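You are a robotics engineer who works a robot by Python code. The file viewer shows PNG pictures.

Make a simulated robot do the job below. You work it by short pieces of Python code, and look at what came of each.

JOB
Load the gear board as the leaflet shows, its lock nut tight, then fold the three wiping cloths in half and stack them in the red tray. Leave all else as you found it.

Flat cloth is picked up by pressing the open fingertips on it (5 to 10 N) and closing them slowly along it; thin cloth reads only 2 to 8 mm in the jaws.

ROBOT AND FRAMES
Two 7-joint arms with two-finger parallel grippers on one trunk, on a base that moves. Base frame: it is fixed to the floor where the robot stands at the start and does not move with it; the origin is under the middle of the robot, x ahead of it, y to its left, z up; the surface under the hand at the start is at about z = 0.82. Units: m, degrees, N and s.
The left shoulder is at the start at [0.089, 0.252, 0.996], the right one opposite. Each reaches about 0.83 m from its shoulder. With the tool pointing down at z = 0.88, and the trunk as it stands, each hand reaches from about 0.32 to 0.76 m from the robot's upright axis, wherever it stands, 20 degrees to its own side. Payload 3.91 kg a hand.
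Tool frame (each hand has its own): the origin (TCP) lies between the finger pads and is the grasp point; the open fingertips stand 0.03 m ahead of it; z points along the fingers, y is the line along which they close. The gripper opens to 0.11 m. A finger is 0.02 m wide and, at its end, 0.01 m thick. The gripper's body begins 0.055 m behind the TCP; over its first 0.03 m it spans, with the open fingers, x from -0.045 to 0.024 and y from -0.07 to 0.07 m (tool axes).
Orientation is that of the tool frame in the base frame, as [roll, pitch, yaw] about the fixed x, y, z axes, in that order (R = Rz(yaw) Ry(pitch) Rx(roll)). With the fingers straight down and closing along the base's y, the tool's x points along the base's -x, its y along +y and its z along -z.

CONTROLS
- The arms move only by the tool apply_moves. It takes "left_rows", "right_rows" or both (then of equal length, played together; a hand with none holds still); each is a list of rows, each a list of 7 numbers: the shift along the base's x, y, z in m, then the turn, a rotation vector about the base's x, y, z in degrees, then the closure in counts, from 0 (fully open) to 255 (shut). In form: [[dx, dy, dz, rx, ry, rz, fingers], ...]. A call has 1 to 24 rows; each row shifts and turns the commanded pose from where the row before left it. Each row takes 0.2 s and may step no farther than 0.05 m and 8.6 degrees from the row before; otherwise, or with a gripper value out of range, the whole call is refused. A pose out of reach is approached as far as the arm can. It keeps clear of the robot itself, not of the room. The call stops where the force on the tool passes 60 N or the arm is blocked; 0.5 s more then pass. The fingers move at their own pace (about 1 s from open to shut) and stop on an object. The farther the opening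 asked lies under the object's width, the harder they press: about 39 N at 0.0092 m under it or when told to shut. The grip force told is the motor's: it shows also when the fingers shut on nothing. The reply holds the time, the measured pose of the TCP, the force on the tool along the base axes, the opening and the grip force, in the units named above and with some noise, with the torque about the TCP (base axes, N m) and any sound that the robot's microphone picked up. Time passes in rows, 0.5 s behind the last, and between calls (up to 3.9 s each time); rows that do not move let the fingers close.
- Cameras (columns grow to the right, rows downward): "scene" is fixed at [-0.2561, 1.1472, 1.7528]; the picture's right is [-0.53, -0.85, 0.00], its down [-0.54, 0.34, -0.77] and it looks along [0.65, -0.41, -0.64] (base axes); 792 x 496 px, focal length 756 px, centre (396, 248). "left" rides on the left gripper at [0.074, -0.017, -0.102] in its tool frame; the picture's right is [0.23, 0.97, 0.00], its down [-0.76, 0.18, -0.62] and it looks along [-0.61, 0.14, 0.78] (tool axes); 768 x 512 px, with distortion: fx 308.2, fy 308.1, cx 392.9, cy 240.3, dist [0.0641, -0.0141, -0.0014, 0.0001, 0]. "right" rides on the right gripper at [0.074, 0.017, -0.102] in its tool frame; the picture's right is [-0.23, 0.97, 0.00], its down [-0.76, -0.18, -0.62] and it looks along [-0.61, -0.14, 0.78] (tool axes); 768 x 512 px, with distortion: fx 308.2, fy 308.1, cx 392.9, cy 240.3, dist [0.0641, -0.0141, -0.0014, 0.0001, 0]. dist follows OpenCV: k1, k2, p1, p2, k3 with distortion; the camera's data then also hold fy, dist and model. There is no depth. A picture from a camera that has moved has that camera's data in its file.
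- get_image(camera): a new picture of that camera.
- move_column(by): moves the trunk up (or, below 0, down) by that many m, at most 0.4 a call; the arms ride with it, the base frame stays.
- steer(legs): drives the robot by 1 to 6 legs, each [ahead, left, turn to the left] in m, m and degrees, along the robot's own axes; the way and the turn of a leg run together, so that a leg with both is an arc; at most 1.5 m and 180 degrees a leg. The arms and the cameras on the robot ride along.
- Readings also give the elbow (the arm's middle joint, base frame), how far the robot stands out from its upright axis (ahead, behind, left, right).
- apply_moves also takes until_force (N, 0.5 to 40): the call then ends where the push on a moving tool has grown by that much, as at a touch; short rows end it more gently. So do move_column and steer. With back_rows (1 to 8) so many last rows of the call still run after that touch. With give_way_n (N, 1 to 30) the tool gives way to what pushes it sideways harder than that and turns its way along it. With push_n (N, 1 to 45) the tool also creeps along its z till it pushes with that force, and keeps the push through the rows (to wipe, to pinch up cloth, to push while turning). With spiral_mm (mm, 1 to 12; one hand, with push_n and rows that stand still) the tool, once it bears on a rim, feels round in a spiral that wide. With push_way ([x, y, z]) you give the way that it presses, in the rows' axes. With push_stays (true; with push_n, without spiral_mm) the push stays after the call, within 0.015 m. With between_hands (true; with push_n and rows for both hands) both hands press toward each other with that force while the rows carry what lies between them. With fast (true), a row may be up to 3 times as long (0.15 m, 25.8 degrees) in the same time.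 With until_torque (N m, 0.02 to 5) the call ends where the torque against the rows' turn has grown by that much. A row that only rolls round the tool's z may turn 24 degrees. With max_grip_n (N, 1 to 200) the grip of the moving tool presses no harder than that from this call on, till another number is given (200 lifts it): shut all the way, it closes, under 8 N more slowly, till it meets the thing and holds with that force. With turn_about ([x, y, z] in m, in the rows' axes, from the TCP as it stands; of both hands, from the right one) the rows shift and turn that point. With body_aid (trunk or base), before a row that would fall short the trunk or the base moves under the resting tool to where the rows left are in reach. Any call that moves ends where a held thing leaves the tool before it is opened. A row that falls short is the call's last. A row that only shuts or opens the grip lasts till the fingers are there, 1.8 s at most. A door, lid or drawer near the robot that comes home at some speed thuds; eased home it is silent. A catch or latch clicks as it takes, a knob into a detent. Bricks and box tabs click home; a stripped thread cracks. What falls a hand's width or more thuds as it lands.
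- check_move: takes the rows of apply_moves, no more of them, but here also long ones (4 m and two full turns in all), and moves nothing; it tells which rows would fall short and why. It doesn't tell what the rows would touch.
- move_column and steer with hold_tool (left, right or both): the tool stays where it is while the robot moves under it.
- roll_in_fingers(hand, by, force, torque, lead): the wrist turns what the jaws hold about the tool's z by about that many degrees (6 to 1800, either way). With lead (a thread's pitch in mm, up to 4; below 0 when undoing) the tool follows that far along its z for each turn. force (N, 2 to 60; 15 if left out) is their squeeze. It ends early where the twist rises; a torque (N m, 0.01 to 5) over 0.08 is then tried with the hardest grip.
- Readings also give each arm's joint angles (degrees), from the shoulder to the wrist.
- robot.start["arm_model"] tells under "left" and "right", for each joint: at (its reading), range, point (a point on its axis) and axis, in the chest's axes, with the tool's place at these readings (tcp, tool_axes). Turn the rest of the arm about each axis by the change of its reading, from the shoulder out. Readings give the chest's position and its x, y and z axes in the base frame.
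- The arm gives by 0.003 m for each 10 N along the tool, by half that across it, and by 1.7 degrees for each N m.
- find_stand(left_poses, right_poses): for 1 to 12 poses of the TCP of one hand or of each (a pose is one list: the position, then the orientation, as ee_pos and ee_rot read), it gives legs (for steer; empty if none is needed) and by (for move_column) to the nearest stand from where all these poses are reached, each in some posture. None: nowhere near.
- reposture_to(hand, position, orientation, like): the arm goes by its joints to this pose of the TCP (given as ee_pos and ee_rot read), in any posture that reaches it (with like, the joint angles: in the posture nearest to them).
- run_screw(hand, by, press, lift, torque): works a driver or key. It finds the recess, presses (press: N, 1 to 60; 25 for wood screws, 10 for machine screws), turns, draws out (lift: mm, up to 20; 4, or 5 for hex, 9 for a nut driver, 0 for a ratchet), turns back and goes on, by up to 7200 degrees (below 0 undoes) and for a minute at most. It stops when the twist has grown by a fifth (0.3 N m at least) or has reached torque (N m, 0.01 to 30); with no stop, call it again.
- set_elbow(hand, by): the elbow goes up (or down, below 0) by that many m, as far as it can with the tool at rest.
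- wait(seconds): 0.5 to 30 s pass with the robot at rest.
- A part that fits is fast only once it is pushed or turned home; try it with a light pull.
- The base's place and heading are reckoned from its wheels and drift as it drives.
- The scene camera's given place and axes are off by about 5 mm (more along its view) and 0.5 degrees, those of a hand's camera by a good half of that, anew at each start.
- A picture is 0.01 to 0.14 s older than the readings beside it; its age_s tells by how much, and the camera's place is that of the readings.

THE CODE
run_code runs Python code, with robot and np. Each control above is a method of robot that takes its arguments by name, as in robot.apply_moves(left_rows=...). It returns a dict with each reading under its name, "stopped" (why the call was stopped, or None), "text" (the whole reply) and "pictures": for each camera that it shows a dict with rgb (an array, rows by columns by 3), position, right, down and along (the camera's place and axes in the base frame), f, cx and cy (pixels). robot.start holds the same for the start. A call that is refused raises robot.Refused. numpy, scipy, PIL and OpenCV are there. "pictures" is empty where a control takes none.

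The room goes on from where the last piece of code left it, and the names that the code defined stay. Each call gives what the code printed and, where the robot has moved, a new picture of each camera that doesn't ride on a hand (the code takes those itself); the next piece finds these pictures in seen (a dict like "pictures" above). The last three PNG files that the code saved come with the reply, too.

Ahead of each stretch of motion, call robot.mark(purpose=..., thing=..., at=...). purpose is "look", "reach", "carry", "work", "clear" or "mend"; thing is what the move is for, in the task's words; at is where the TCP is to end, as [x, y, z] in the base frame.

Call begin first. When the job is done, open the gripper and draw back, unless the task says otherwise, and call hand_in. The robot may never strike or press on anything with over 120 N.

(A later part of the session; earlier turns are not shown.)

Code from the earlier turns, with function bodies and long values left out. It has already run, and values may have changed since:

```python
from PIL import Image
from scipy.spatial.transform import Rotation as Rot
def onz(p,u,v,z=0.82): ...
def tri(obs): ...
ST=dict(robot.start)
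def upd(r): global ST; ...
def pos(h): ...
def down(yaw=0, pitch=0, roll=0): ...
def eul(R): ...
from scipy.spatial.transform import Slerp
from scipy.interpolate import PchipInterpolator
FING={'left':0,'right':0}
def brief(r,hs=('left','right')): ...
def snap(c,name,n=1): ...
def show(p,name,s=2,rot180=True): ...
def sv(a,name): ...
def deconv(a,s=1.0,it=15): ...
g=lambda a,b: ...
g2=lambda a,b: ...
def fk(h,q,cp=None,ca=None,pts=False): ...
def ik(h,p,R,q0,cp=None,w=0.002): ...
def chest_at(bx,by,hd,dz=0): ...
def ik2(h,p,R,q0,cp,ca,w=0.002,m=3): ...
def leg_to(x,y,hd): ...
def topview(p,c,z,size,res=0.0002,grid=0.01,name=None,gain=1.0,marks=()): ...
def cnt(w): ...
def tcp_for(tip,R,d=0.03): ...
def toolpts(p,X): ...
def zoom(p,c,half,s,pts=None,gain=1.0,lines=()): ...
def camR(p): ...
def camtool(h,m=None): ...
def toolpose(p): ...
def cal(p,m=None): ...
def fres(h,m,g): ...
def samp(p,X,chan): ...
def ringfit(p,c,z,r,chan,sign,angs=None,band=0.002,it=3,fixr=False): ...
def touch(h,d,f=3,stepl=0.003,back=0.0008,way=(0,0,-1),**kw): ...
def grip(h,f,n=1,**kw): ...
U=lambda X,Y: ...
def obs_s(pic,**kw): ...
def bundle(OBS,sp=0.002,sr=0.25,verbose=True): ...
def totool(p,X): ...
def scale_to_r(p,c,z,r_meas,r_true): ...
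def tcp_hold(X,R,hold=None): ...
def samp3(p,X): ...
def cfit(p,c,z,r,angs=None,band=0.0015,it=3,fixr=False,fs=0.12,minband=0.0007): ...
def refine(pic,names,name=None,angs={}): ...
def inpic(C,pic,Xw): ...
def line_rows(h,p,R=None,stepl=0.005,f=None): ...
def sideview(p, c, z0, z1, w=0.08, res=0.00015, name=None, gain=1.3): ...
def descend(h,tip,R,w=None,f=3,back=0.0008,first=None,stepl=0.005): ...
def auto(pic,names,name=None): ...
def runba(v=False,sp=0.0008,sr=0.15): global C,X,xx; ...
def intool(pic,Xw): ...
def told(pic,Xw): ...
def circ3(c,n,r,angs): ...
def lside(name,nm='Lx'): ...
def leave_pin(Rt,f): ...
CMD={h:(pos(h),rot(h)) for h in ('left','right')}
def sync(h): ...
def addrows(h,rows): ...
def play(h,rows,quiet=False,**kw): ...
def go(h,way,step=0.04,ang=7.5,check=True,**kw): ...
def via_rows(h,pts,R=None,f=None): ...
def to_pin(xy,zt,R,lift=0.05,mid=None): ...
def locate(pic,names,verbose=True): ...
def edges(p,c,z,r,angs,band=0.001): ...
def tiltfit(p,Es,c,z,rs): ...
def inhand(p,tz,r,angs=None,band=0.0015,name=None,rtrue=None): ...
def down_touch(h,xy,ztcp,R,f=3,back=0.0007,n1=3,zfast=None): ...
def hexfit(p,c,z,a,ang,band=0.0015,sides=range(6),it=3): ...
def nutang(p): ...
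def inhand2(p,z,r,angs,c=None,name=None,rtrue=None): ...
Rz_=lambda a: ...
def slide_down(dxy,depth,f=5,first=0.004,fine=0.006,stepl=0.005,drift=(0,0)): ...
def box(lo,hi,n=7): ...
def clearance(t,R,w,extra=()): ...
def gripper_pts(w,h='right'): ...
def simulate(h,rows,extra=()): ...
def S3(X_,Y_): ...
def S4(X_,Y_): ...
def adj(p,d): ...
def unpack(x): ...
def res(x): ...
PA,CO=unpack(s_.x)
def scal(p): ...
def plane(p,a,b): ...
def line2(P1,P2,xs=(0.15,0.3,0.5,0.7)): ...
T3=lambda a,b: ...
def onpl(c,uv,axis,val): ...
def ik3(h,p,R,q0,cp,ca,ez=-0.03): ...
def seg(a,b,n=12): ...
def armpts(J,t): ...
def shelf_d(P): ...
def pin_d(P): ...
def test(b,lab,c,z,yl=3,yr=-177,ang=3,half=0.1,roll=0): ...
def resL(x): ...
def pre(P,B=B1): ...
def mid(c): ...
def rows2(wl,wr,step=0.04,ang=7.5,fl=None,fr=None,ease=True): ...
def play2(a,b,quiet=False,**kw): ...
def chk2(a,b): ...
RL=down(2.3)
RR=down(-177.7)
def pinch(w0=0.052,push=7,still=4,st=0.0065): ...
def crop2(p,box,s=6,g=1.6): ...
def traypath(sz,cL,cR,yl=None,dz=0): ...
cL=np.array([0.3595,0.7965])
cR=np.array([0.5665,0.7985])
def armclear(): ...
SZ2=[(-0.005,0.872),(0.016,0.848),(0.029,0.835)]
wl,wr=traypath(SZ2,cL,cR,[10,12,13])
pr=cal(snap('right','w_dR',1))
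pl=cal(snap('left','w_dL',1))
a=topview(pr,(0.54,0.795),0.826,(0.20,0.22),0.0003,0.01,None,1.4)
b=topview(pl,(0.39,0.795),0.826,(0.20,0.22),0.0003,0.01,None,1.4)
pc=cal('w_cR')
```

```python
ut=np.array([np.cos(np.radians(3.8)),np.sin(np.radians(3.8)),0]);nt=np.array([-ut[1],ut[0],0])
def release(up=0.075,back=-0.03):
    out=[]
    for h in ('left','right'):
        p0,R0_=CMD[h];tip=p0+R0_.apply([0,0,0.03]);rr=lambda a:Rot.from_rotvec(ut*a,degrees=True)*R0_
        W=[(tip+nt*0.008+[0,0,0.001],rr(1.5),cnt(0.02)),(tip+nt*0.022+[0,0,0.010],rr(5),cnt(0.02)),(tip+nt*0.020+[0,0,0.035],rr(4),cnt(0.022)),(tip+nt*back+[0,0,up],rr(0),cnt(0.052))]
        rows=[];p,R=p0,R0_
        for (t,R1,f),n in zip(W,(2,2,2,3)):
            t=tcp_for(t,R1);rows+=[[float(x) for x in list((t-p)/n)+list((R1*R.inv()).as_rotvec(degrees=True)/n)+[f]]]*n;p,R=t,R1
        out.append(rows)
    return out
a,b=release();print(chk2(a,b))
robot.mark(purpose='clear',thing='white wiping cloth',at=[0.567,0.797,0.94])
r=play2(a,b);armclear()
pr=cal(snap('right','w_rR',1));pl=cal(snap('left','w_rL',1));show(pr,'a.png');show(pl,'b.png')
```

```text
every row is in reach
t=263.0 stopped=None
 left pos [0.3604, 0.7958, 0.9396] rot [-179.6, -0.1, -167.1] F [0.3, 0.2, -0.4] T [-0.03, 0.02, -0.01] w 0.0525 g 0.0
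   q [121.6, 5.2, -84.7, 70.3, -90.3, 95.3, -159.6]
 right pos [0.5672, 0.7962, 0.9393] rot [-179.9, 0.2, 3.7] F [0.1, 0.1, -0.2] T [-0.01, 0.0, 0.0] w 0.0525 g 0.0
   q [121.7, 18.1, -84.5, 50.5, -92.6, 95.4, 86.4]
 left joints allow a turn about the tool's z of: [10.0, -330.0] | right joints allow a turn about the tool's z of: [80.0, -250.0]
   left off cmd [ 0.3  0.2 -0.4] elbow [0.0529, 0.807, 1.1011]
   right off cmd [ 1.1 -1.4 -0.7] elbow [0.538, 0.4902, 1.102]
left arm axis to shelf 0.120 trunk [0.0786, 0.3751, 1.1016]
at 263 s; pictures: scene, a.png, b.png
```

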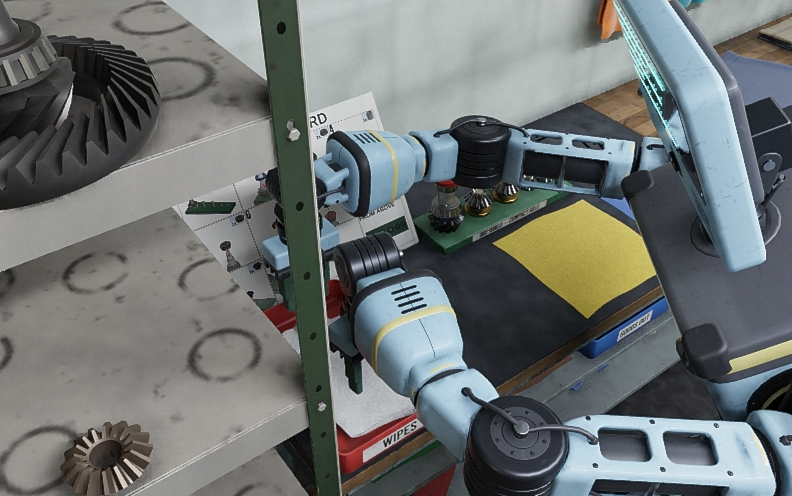

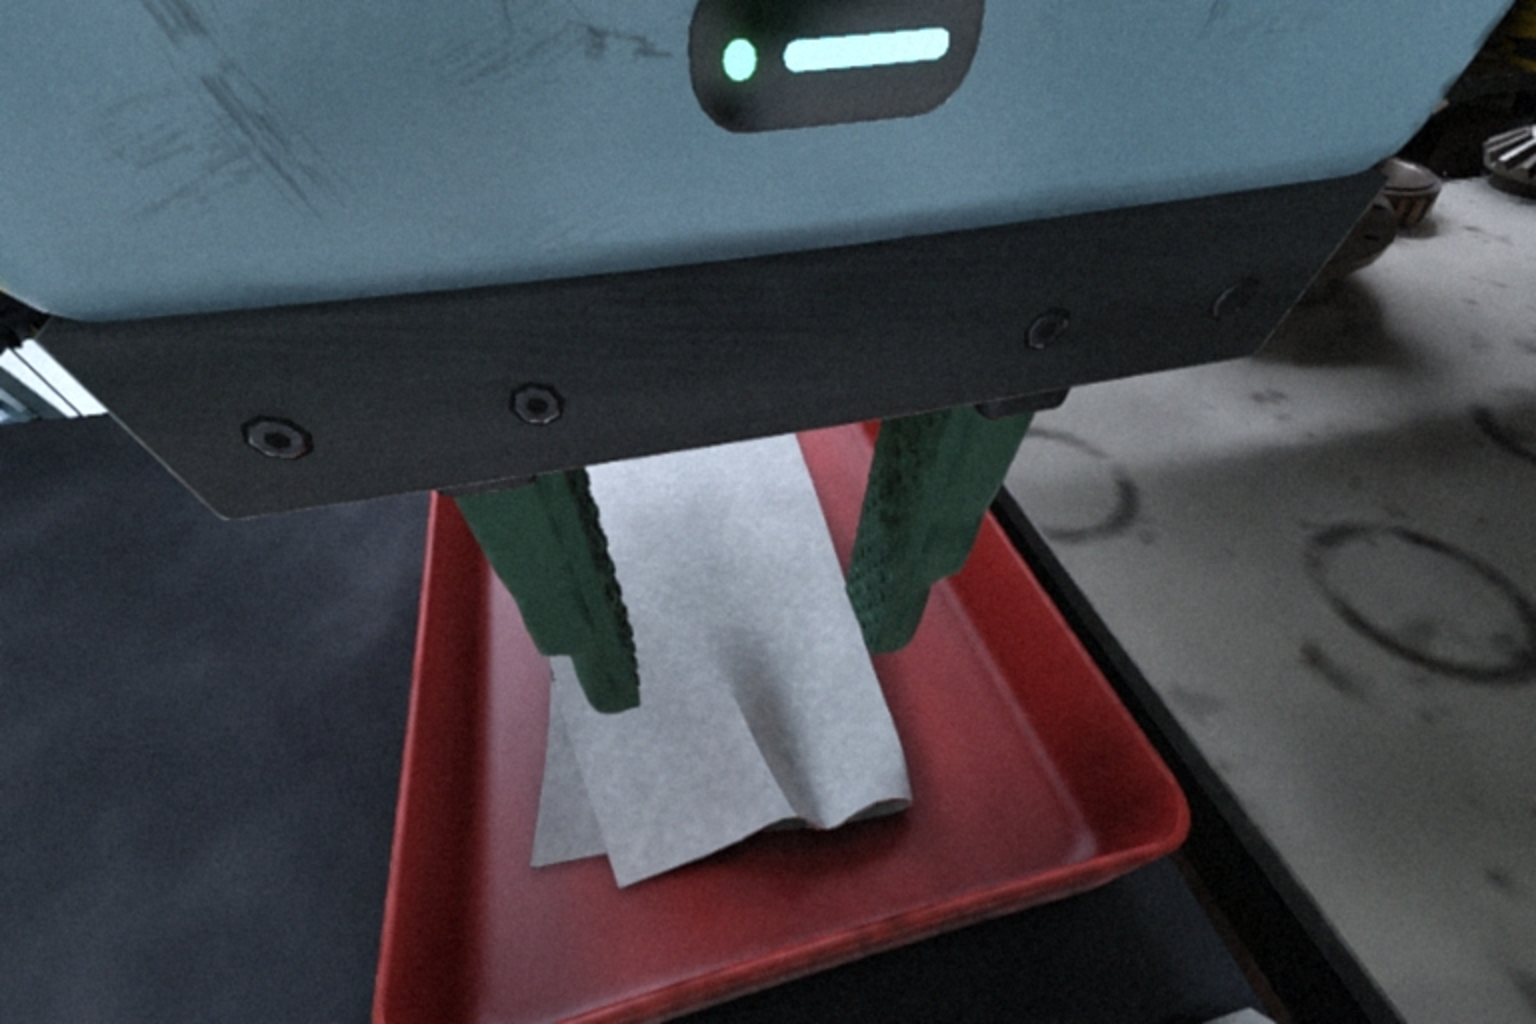

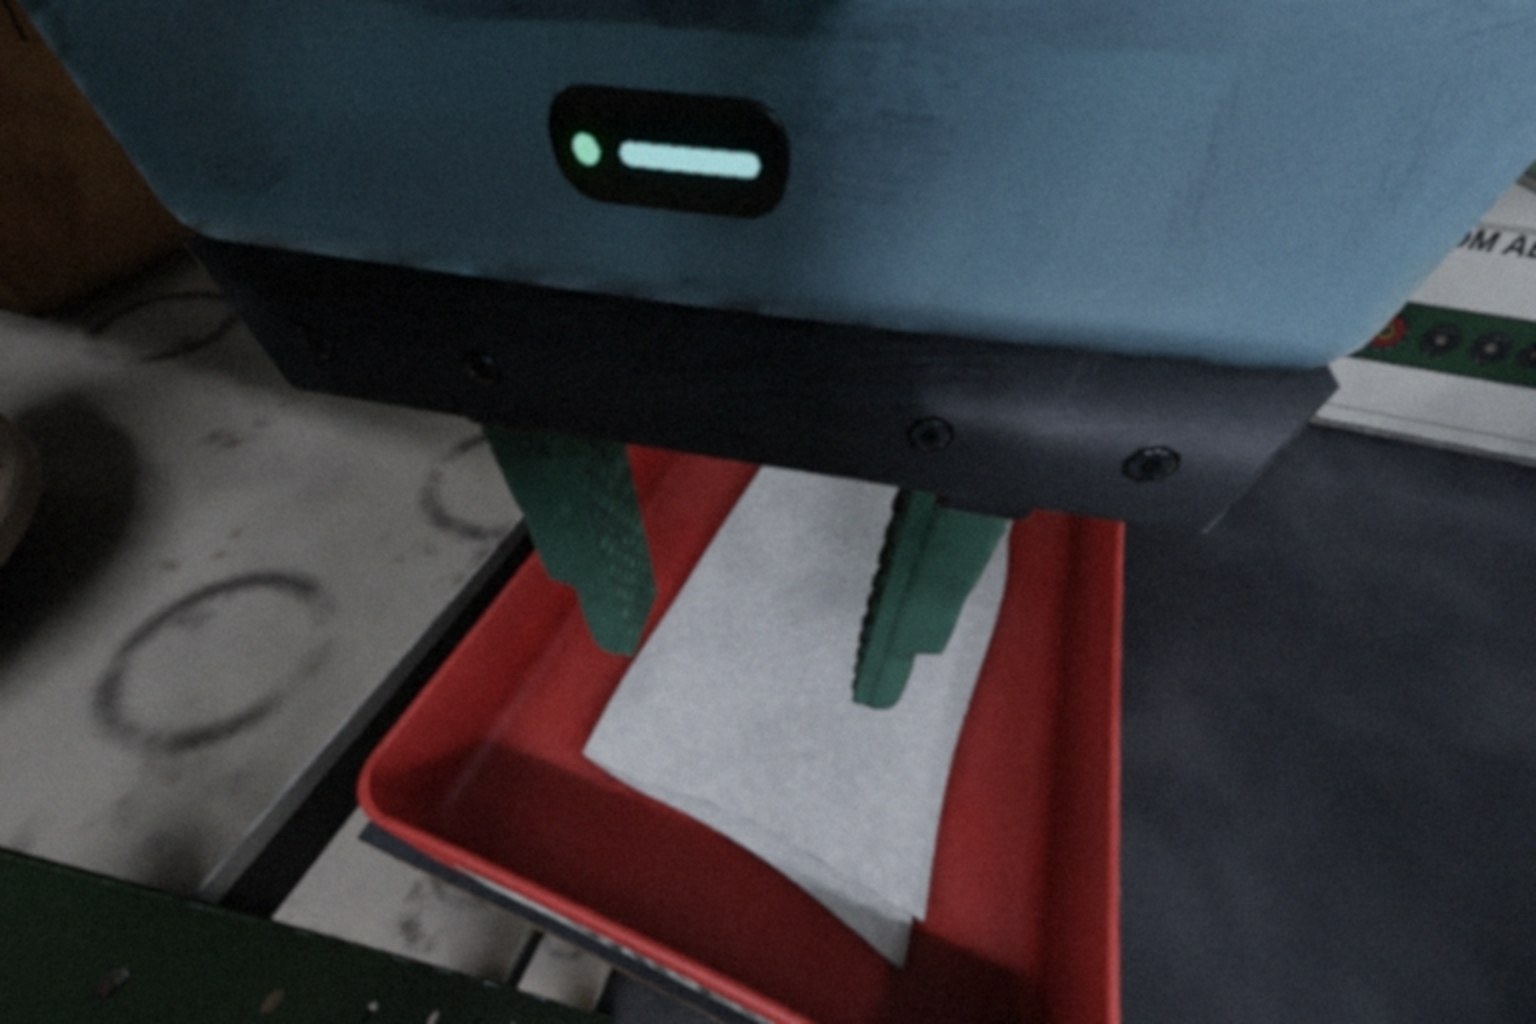

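```python
pr=cal(snap('right','w_rR',4));pl=cal(snap('left','w_rL',4))
a=topview(pr,(0.52,0.795),0.826,(0.24,0.22),0.0003,0.01,None,1.4);b=topview(pl,(0.41,0.795),0.826,(0.24,0.22),0.0003,0.01,None,1.4)
sv(np.concatenate([a,b],1),'a.png')
pd=cal('w_dR')
print('bottom corner',tri([(pr,*U(531,866)),(pd,*U(281,827))]),'top corner',tri([(pr,*U(619,888)),(pd,*U(421,862))]))
sv(crop2(pr,(500,600,960,920),6,1.5),'b.png')
```

```text
bottom corner (array([0.5852, 0.7253, 0.8276]), [np.float64(0.00047031682480926947), np.float64(0.0004703168248092066)]) top corner (array([0.5945, 0.7499, 0.8179]), [np.float64(0.0002326859730753495), np.float64(0.0002326859730754583)])
at 263 s; pictures: a.png, b.png
```

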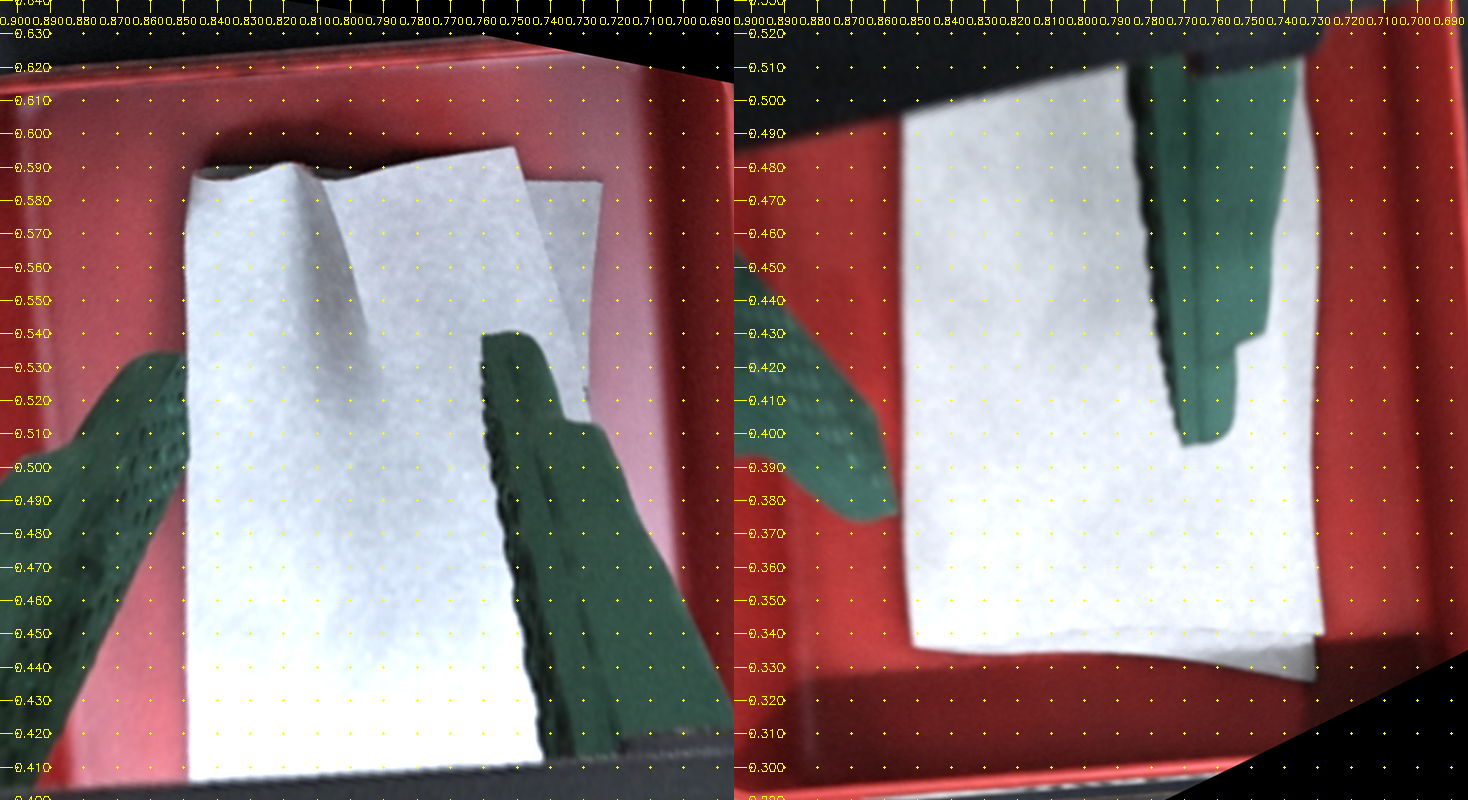

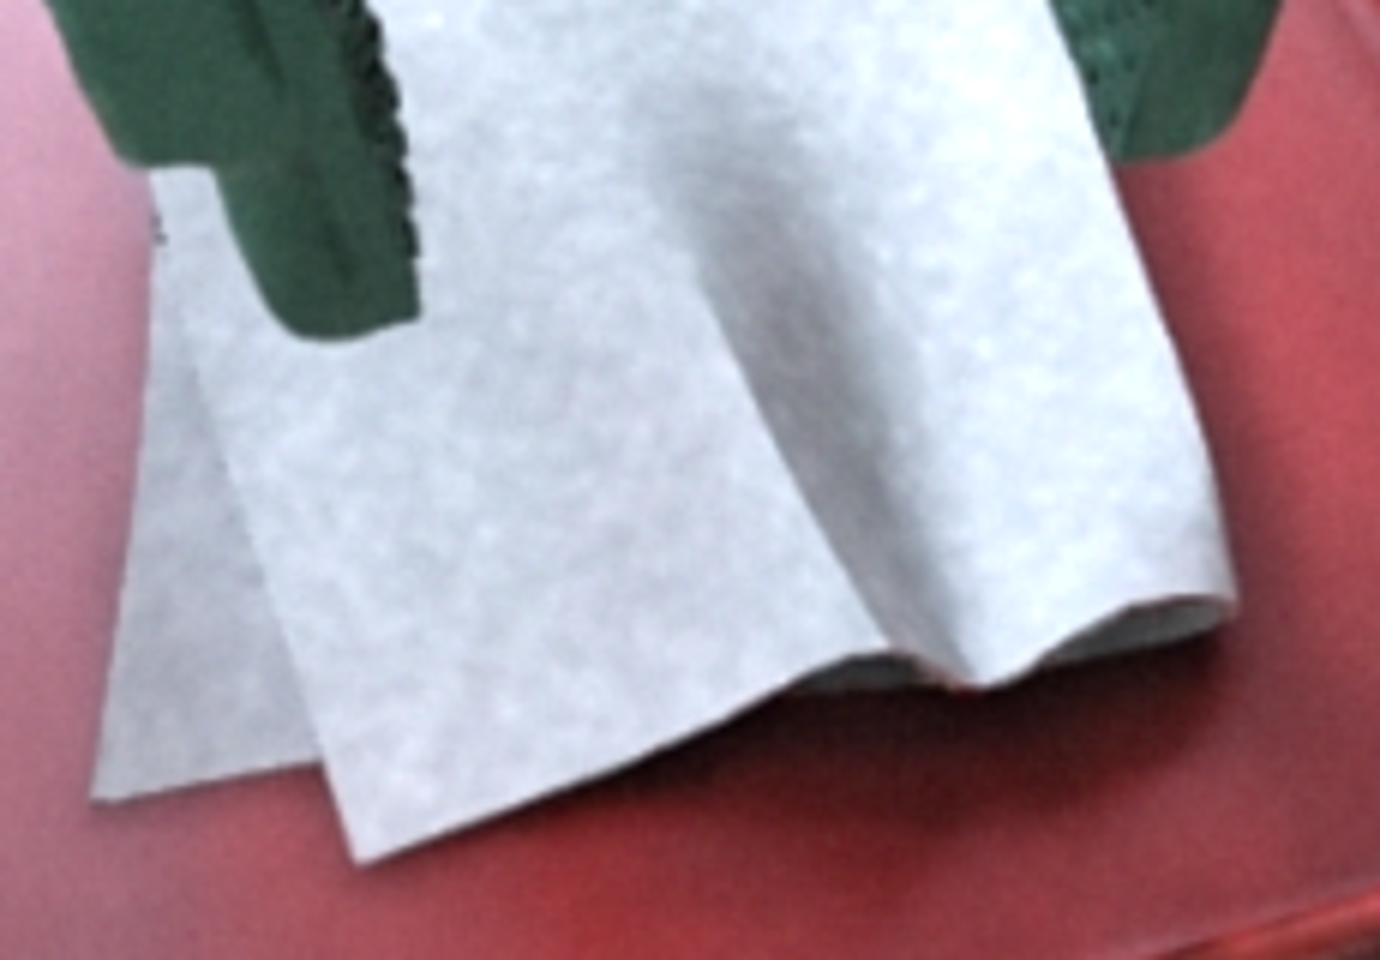

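```python
robot.mark(purpose='mend',thing='white wiping cloth',at=[0.575,0.787,0.858])
Rr=CMD['right'][1]
r=go('right',[((0.573,0.8025,0.866),Rr,cnt(0.052))],0.03,quiet=True)
z=lambda f,d=0:[float(x) for x in list(nt*d)+[0,0,0,f]]
rows=[z(cnt(0.052))]*4+[z(cnt(0.052+0.0065*(i+1)),-0.00325) for i in range(4)]+[z(cnt(0.078))]
r=play('right',rows,push_n=4)
pr=cal(snap('right','w_sR',1));show(pr,'a.png')
topview(pr,(0.54,0.795),0.828,(0.18,0.22),0.00025,0.01,'b.png',1.4);
```

```text
t=266.1 stopped=None
 right pos [0.5746, 0.7896, 0.8565] rot [180.0, 0.1, 3.8] F [-0.7, 2.5, 3.8] T [-0.18, 0.01, -0.03] w 0.0780 g 0.1
   q [114.5, 19.4, -86.2, 51.4, -95.3, 88.0, 85.8]
 right joints allow a turn about the tool's z of: [80.0, -250.0]
   off cmd [0. 0. 0.] [0. 0. 0.]
at 266 s; pictures: scene, a.png, b.png
```

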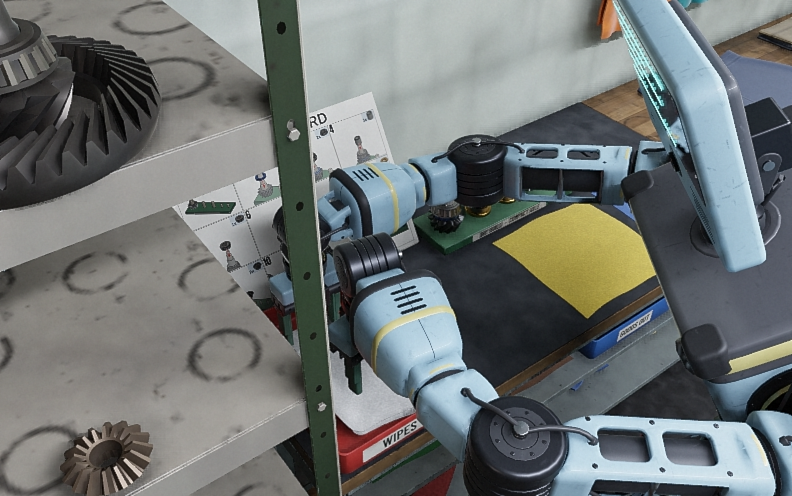

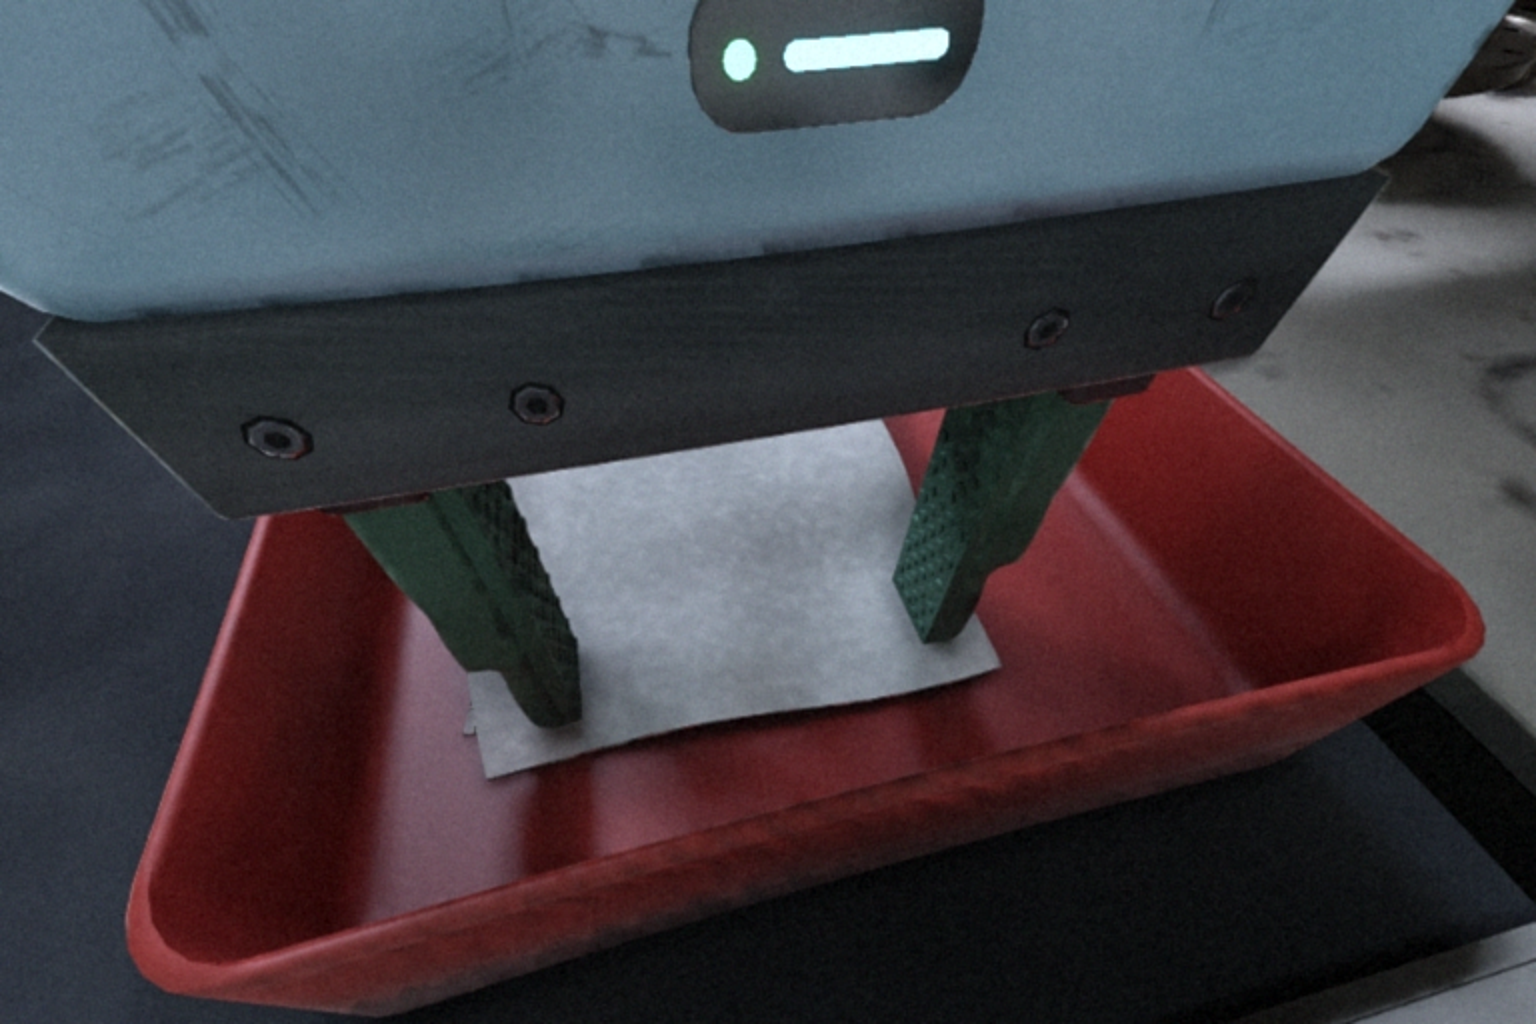

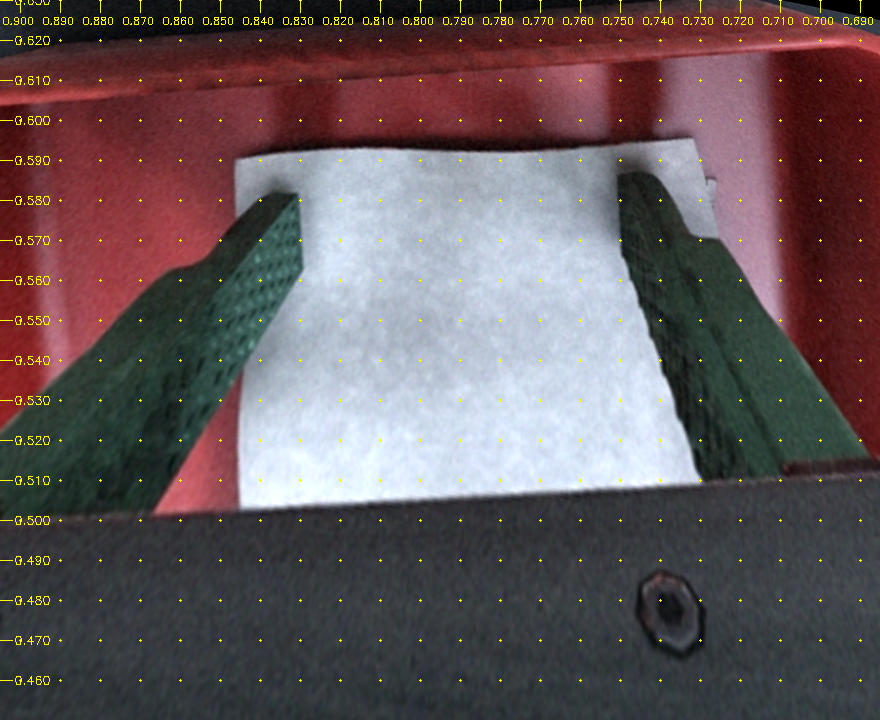

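```python
cy,uy=mid('y');cb,ub=mid('b');print(cy,uy,cb,ub)
B2=(0.068,0.054,57.7);b0=ST['robot x, y, heading'];sh=np.array([B2[0]-b0[0],B2[1]-b0[1],0])
W0=0.046;F=cnt(W0)
OFFL=np.array([-0.008,0.006,0]);OFFR=np.array([0.002,0,0])
hL=np.r_[(cy-uy*0.096+OFFL)[:2],0.932]-sh;hR=np.r_[(cy+uy*0.104+OFFR)[:2],0.932]-sh;print(hL,hR)
pR=CMD['right'][0];pL=CMD['left'][0]
wr=[(pR+[0,0,0.025],Rr,cnt(0.078)),(pR+[0,-0.03,0.072],Rr,cnt(0.07)),((0.574,0.68,0.942),RR,F),(hR,RR,F)]
wl=[(pL+[0,-0.004,0.001],CMD['left'][1],F),(pL+[0,-0.035,0.002],down(11),F),((0.363,0.68,0.942),down(6),F),(hL,RL,F)]
def rows2t(wl,wr,ns):
    """both hands through their points at the same times; ns = rows per piece"""
    out=[];T=np.r_[0,np.cumsum(ns)]
    for h,w in (('left',wl),('right',wr)):
        P=np.array([CMD[h][0]]+[np.array(x[0],float) for x in w]);fp=PchipInterpolator(T,P);fr=Slerp(T,Rot.concatenate([CMD[h][1]]+[x[1] for x in w]))
        t=np.arange(T[-1]+1);pp=fp(t);rr=fr(t);ff=np.interp(t,T,[FING[h]]+[x[2] for x in w])
        out.append([[float(x) for x in list(pp[i+1]-pp[i])+list((rr[i+1]*rr[i].inv()).as_rotvec(degrees=True))+[round(ff[i+1])]] for i in range(T[-1])])
    return out
a,b=rows2t(wl,wr,[2,2,2,4]);print(np.linalg.norm(np.array(b)[:,:3],axis=1).round(3),chk2(a,b))
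simulate('right',b)
print(leg_to(*B2))
```

```text
[0.482  0.2497 0.8215] [0.9991 0.0417 0.    ] [ 0.5014 -0.0304  0.8215] [0.9993 0.0366 0.    ]
[0.3602 0.5282 0.932 ] [0.5701 0.5306 0.932 ]
[0.01  0.015 0.027 0.03  0.037 0.044 0.038 0.038 0.037 0.037] every row is in reach
[0.575 0.79  0.837] [ 51. 178. 265.]
[0.575 0.79  0.852] [ 59. 178. 265.]
[0.575 0.78  0.876] [ 72. 179. 260.]
[0.575 0.76  0.898] [ 85. 180. 247.]
[0.574 0.724 0.908] [ 92. 183. 216.]
[0.574 0.68  0.912] [ 96. 186. 176.]
[0.573 0.642 0.912] [ 98. 188. 143.]
[0.573 0.604 0.911] [ 99. 192. 112.]
[0.571 0.567 0.908] [100. 195.  84.]
[0.57  0.531 0.902] [ 99. 198.  54.]
[-0.22414998983176534, -0.16287861142095827, 0.0]
at 266 s; pictures: scene
```

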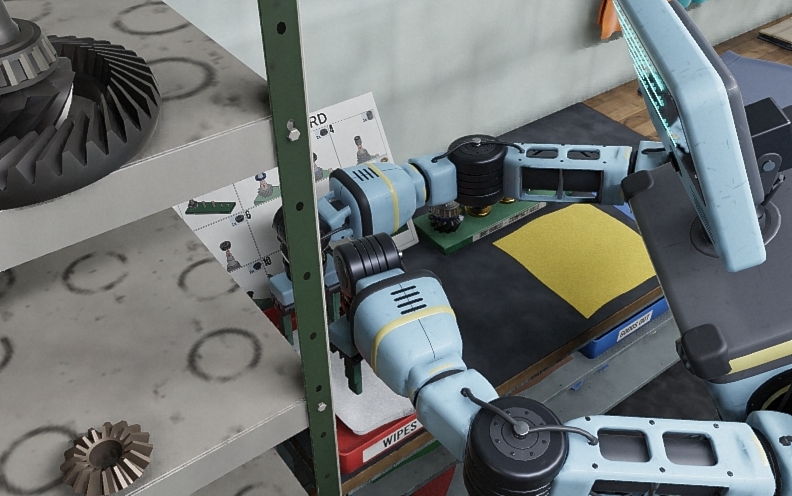

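```python
hL[2]=hR[2]=0.938
wr=wr[:3]+[(hR+[0,0.015,0.001],RR,F),(hR,RR,F)];wl=wl[:3]+[(hL+[0,0.015,0.001],RL,F),(hL,RL,F)]
a,b=rows2t(wl,wr,[2,2,2,4,1])
robot.mark(purpose='reach',thing='yellow wiping cloth',at=[float(x) for x in hR+sh])
r=play2(a,b)
s=scal(snap('scene','s_w3',3));Image.fromarray(s['rgb']).crop((250,260,470,490)).resize((880,920),Image.BICUBIC).save('c.png')
assert not r['stopped']
def drive(B,**kw):
    b0=ST['robot x, y, heading'];r=upd(robot.steer(legs=[leg_to(*B)],**kw));brief(r);print(r['robot x, y, heading']);sync('left');sync('right');return r
r=drive(B2)
pr=cal(snap('right','y_hR',3));pl=cal(snap('left','y_hL',3));show(pr,'a.png');show(pl,'b.png')
```

```text
t=268.7 stopped=None
 left pos [0.3598, 0.5288, 0.9375] rot [-179.7, -0.2, -177.5] F [0.1, 0.5, 0.4] T [-0.07, 0.0, 0.01] w 0.0467 g 0.0
   q [121.5, -13.1, -85.0, 92.3, -88.3, 94.6, -129.7]
 right pos [0.5701, 0.5293, 0.9354] rot [-179.7, 0.4, 2.6] F [-0.1, 0.7, 0.1] T [-0.09, -0.03, 0.01] w 0.0461 g 0.0
   q [117.5, 67.4, -80.8, 117.0, -87.6, 96.0, 104.8]
 left joints allow a turn about the tool's z of: [40.0, -300.0] | right joints allow a turn about the tool's z of: [60.0, -270.0]
   left off cmd [-0.4  0.6 -0.5] elbow [0.1331, 0.7369, 1.102]
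   right off cmd [ 0.  -1.3 -2.6] elbow [0.6341, 0.2282, 1.0901]
t=271.1 stopped=None
 left pos [0.3762, 0.2515, 0.938] rot [-179.6, -0.2, -177.8] F [0.1, 0.1, -0.1] T [-0.02, 0.0, 0.01] w 0.0467 g 0.0
   q [121.5, -13.0, -85.0, 92.3, -88.3, 94.5, -129.8]
 right pos [0.5864, 0.2511, 0.9359] rot [-179.7, 0.4, 2.3] F [0.1, 0.0, 0.0] T [0.0, 0.0, 0.0] w 0.0461 g 0.2
   q [117.6, 67.2, -80.7, 116.8, -87.5, 96.2, 104.8]
 
[0.0656, 0.0531, 57.4]
at 271 s; pictures: scene, c.png, a.png, b.png
```

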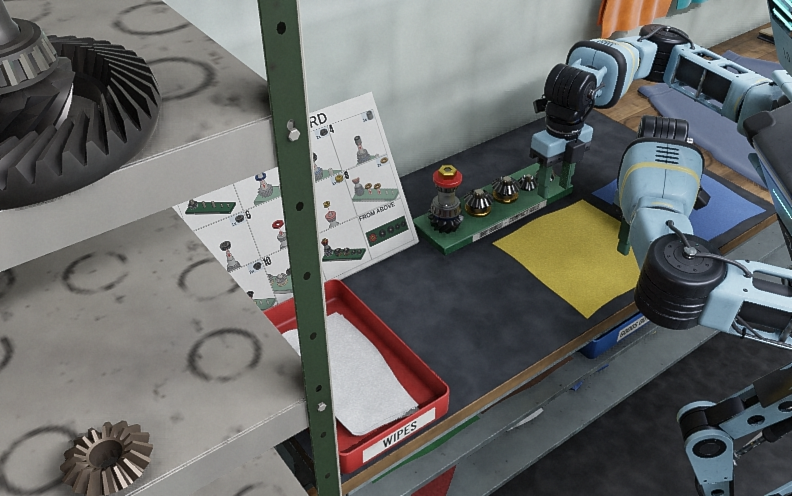

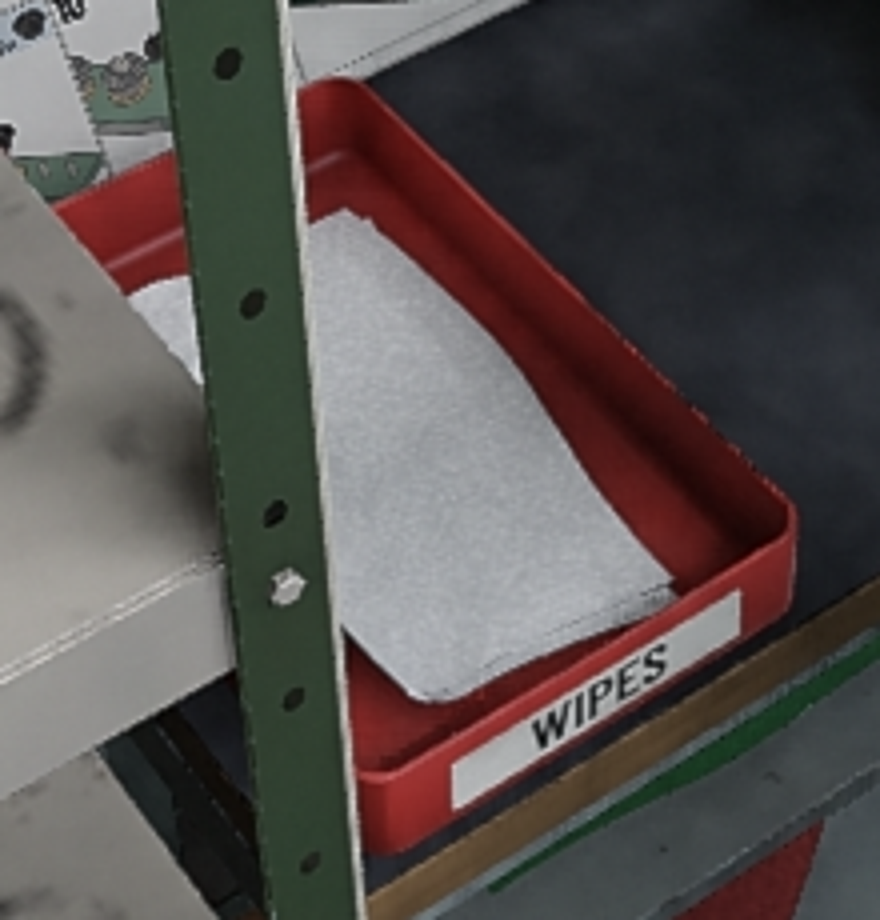

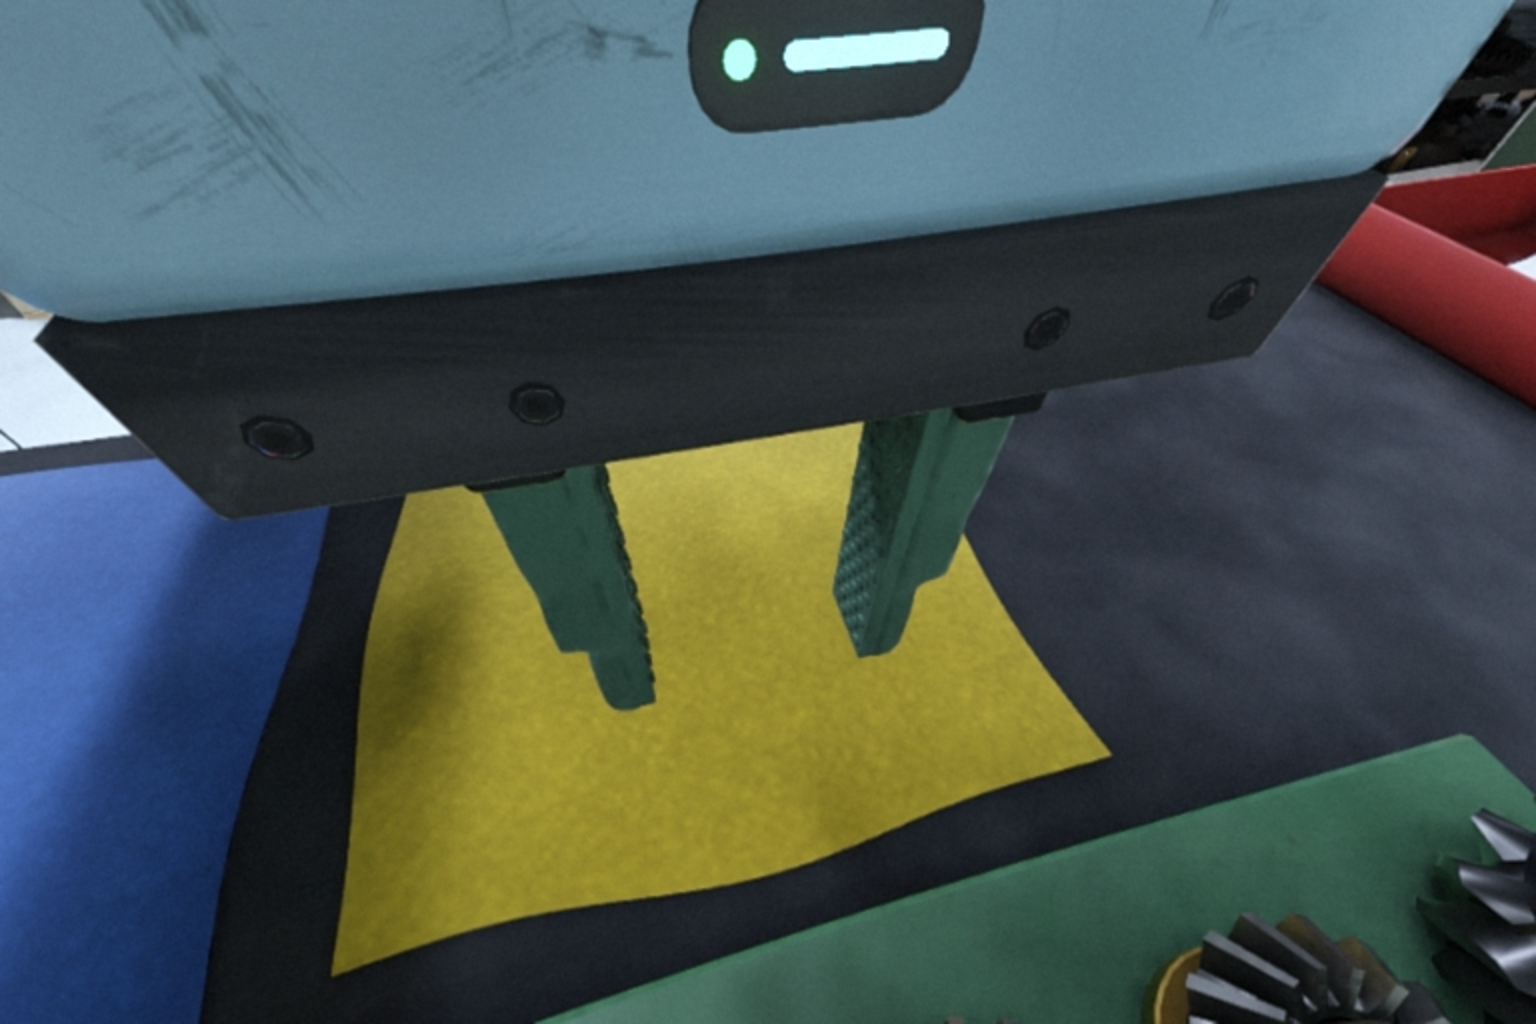

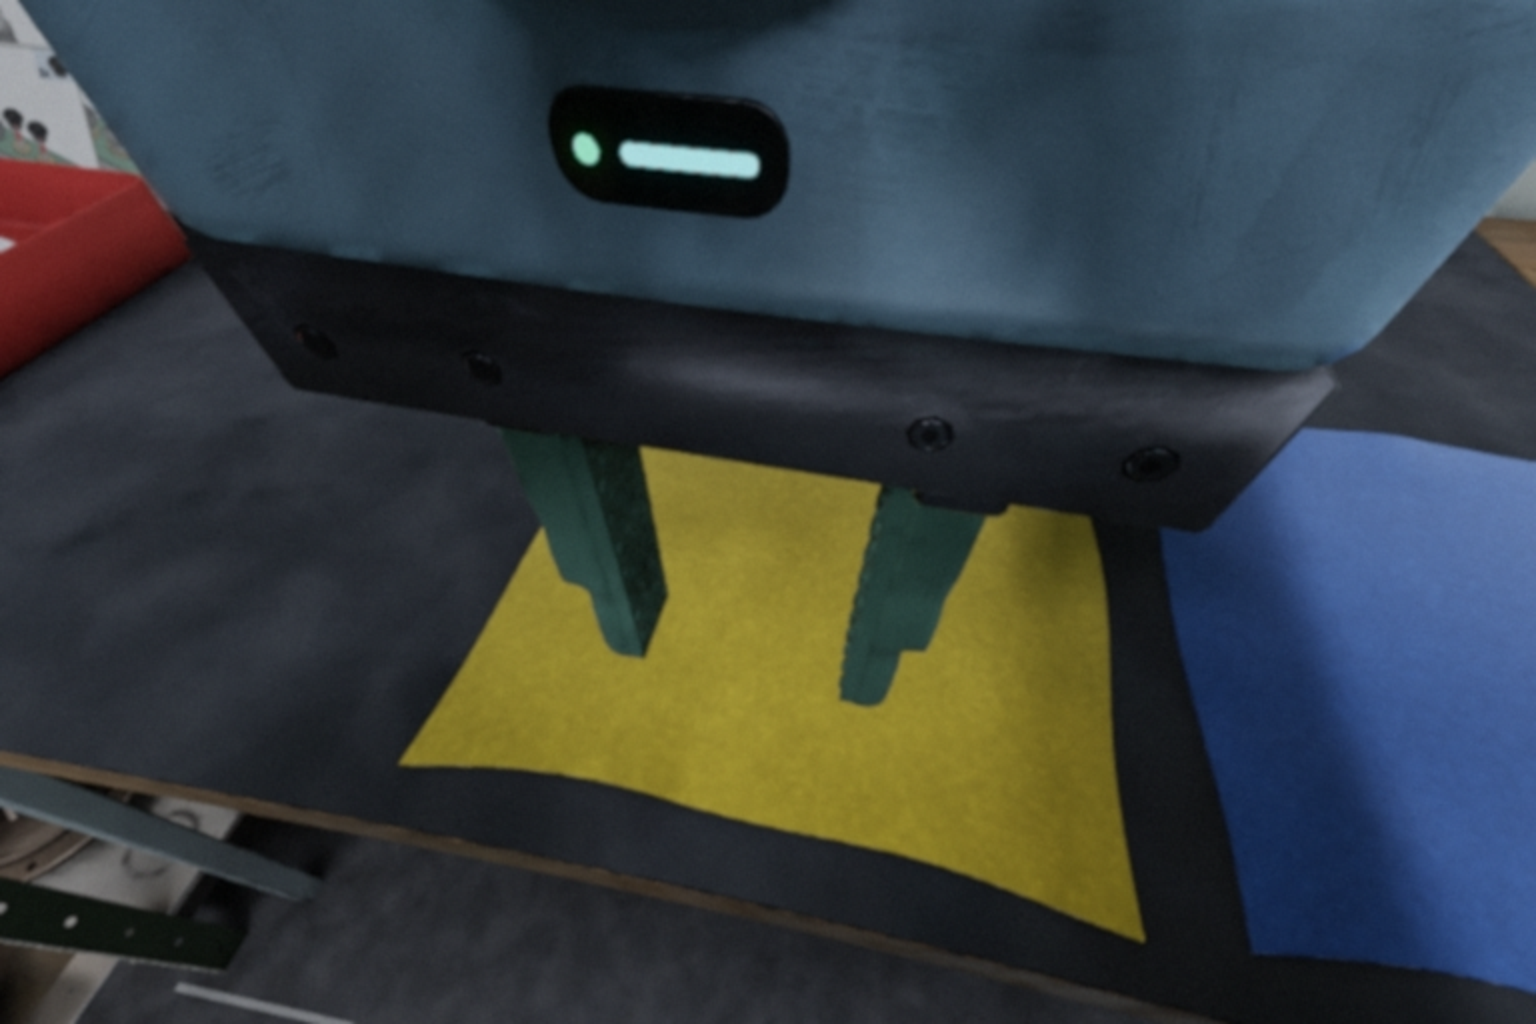

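```python
cF=np.array([onz(pr,*U(*xy),0.8215) for xy in [(331,976),(1112,756)]]);cN=np.array([onz(pl,*U(*xy),0.8215) for xy in [(1146,941),(398,765)]])
print('far',cF,np.linalg.norm(cF[0]-cF[1]),'near',cN,np.linalg.norm(cN[0]-cN[1]))
print('drift R',cF.mean(0)-(CO['yFR']+CO['yFL'])/2,'L',cN.mean(0)-(CO['yNR']+CO['yNL'])/2)
gR=np.r_[cF.mean(0)[:2]+[-0.0218,-0.0025],0.858];gL=np.r_[cN.mean(0)[:2]+[0.0315,0.0008],0.858];print(gL,gR)
assert np.linalg.norm(gR[:2]-pos('right')[:2])<0.012 and np.linalg.norm(gL[:2]-pos('left')[:2])<0.012
print(clearance(gR-[0,0,0.008],RR,W0,[((0.6878,0.282),0.031,0.888),((0.6917,0.2193),0.022,0.871)]))
robot.mark(purpose='reach',thing='yellow wiping cloth',at=[float(gR[0]),float(gR[1]),0.852])
a,b=rows2([(gL,RL,F)],[(gR,RR,F)],0.025)
print(len(a),chk2(a,b))
r=play2(a,b,quiet=True)
robot.mark(purpose='work',thing='yellow wiping cloth',at=[float(gR[0]),float(gR[1]),0.850])
r=pinch(W0,push=7,still=5,st=0.0052)
pr=cal(snap('right','y_gR',1));pl=cal(snap('left','y_gL',1));show(pr,'a.png');show(pl,'b.png')
```

```text
far [[0.6181 0.1265 0.8215]
 [0.6064 0.375  0.8215]] 0.2487837875546719 near [[0.3566 0.1246 0.8215]
 [0.3436 0.3725 0.8215]] 0.24816886653909326
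drift R [ 0.0047 -0.0042  0.    ] L [-0.0064  0.004   0.    ]
[0.3816 0.2493 0.858 ] [0.5904 0.2483 0.858 ]
[0.2192 0.195  0.1165 0.0469 0.0638]
5 every row is in reach
t=276.0 stopped=None
 left pos [0.3814, 0.249, 0.8503] rot [179.9, 0.4, -177.9] F [0.1, 1.0, 7.0] T [-0.05, 0.0, 0.01] w 0.0026 g 39.0
   q [114.2, -13.8, -94.2, 90.7, -96.3, 87.3, -130.3]
 right pos [0.5904, 0.2479, 0.8506] rot [-179.9, -0.1, 2.3] F [0.3, -1.1, 6.9] T [-0.1, -0.04, -0.01] w 0.0000 g 30.7
   q [107.6, 67.6, -84.3, 116.3, -97.1, 86.7, 103.7]
 left joints allow a turn about the tool's z of: [40.0, -310.0] | right joints allow a turn about the tool's z of: [70.0, -270.0]
   left off cmd [0. 0. 0.] elbow [0.152, 0.455, 1.057]
   right off cmd [0. 0. 0.] elbow [0.647, -0.055, 1.062]
at 276 s; pictures: scene, a.png, b.png
```

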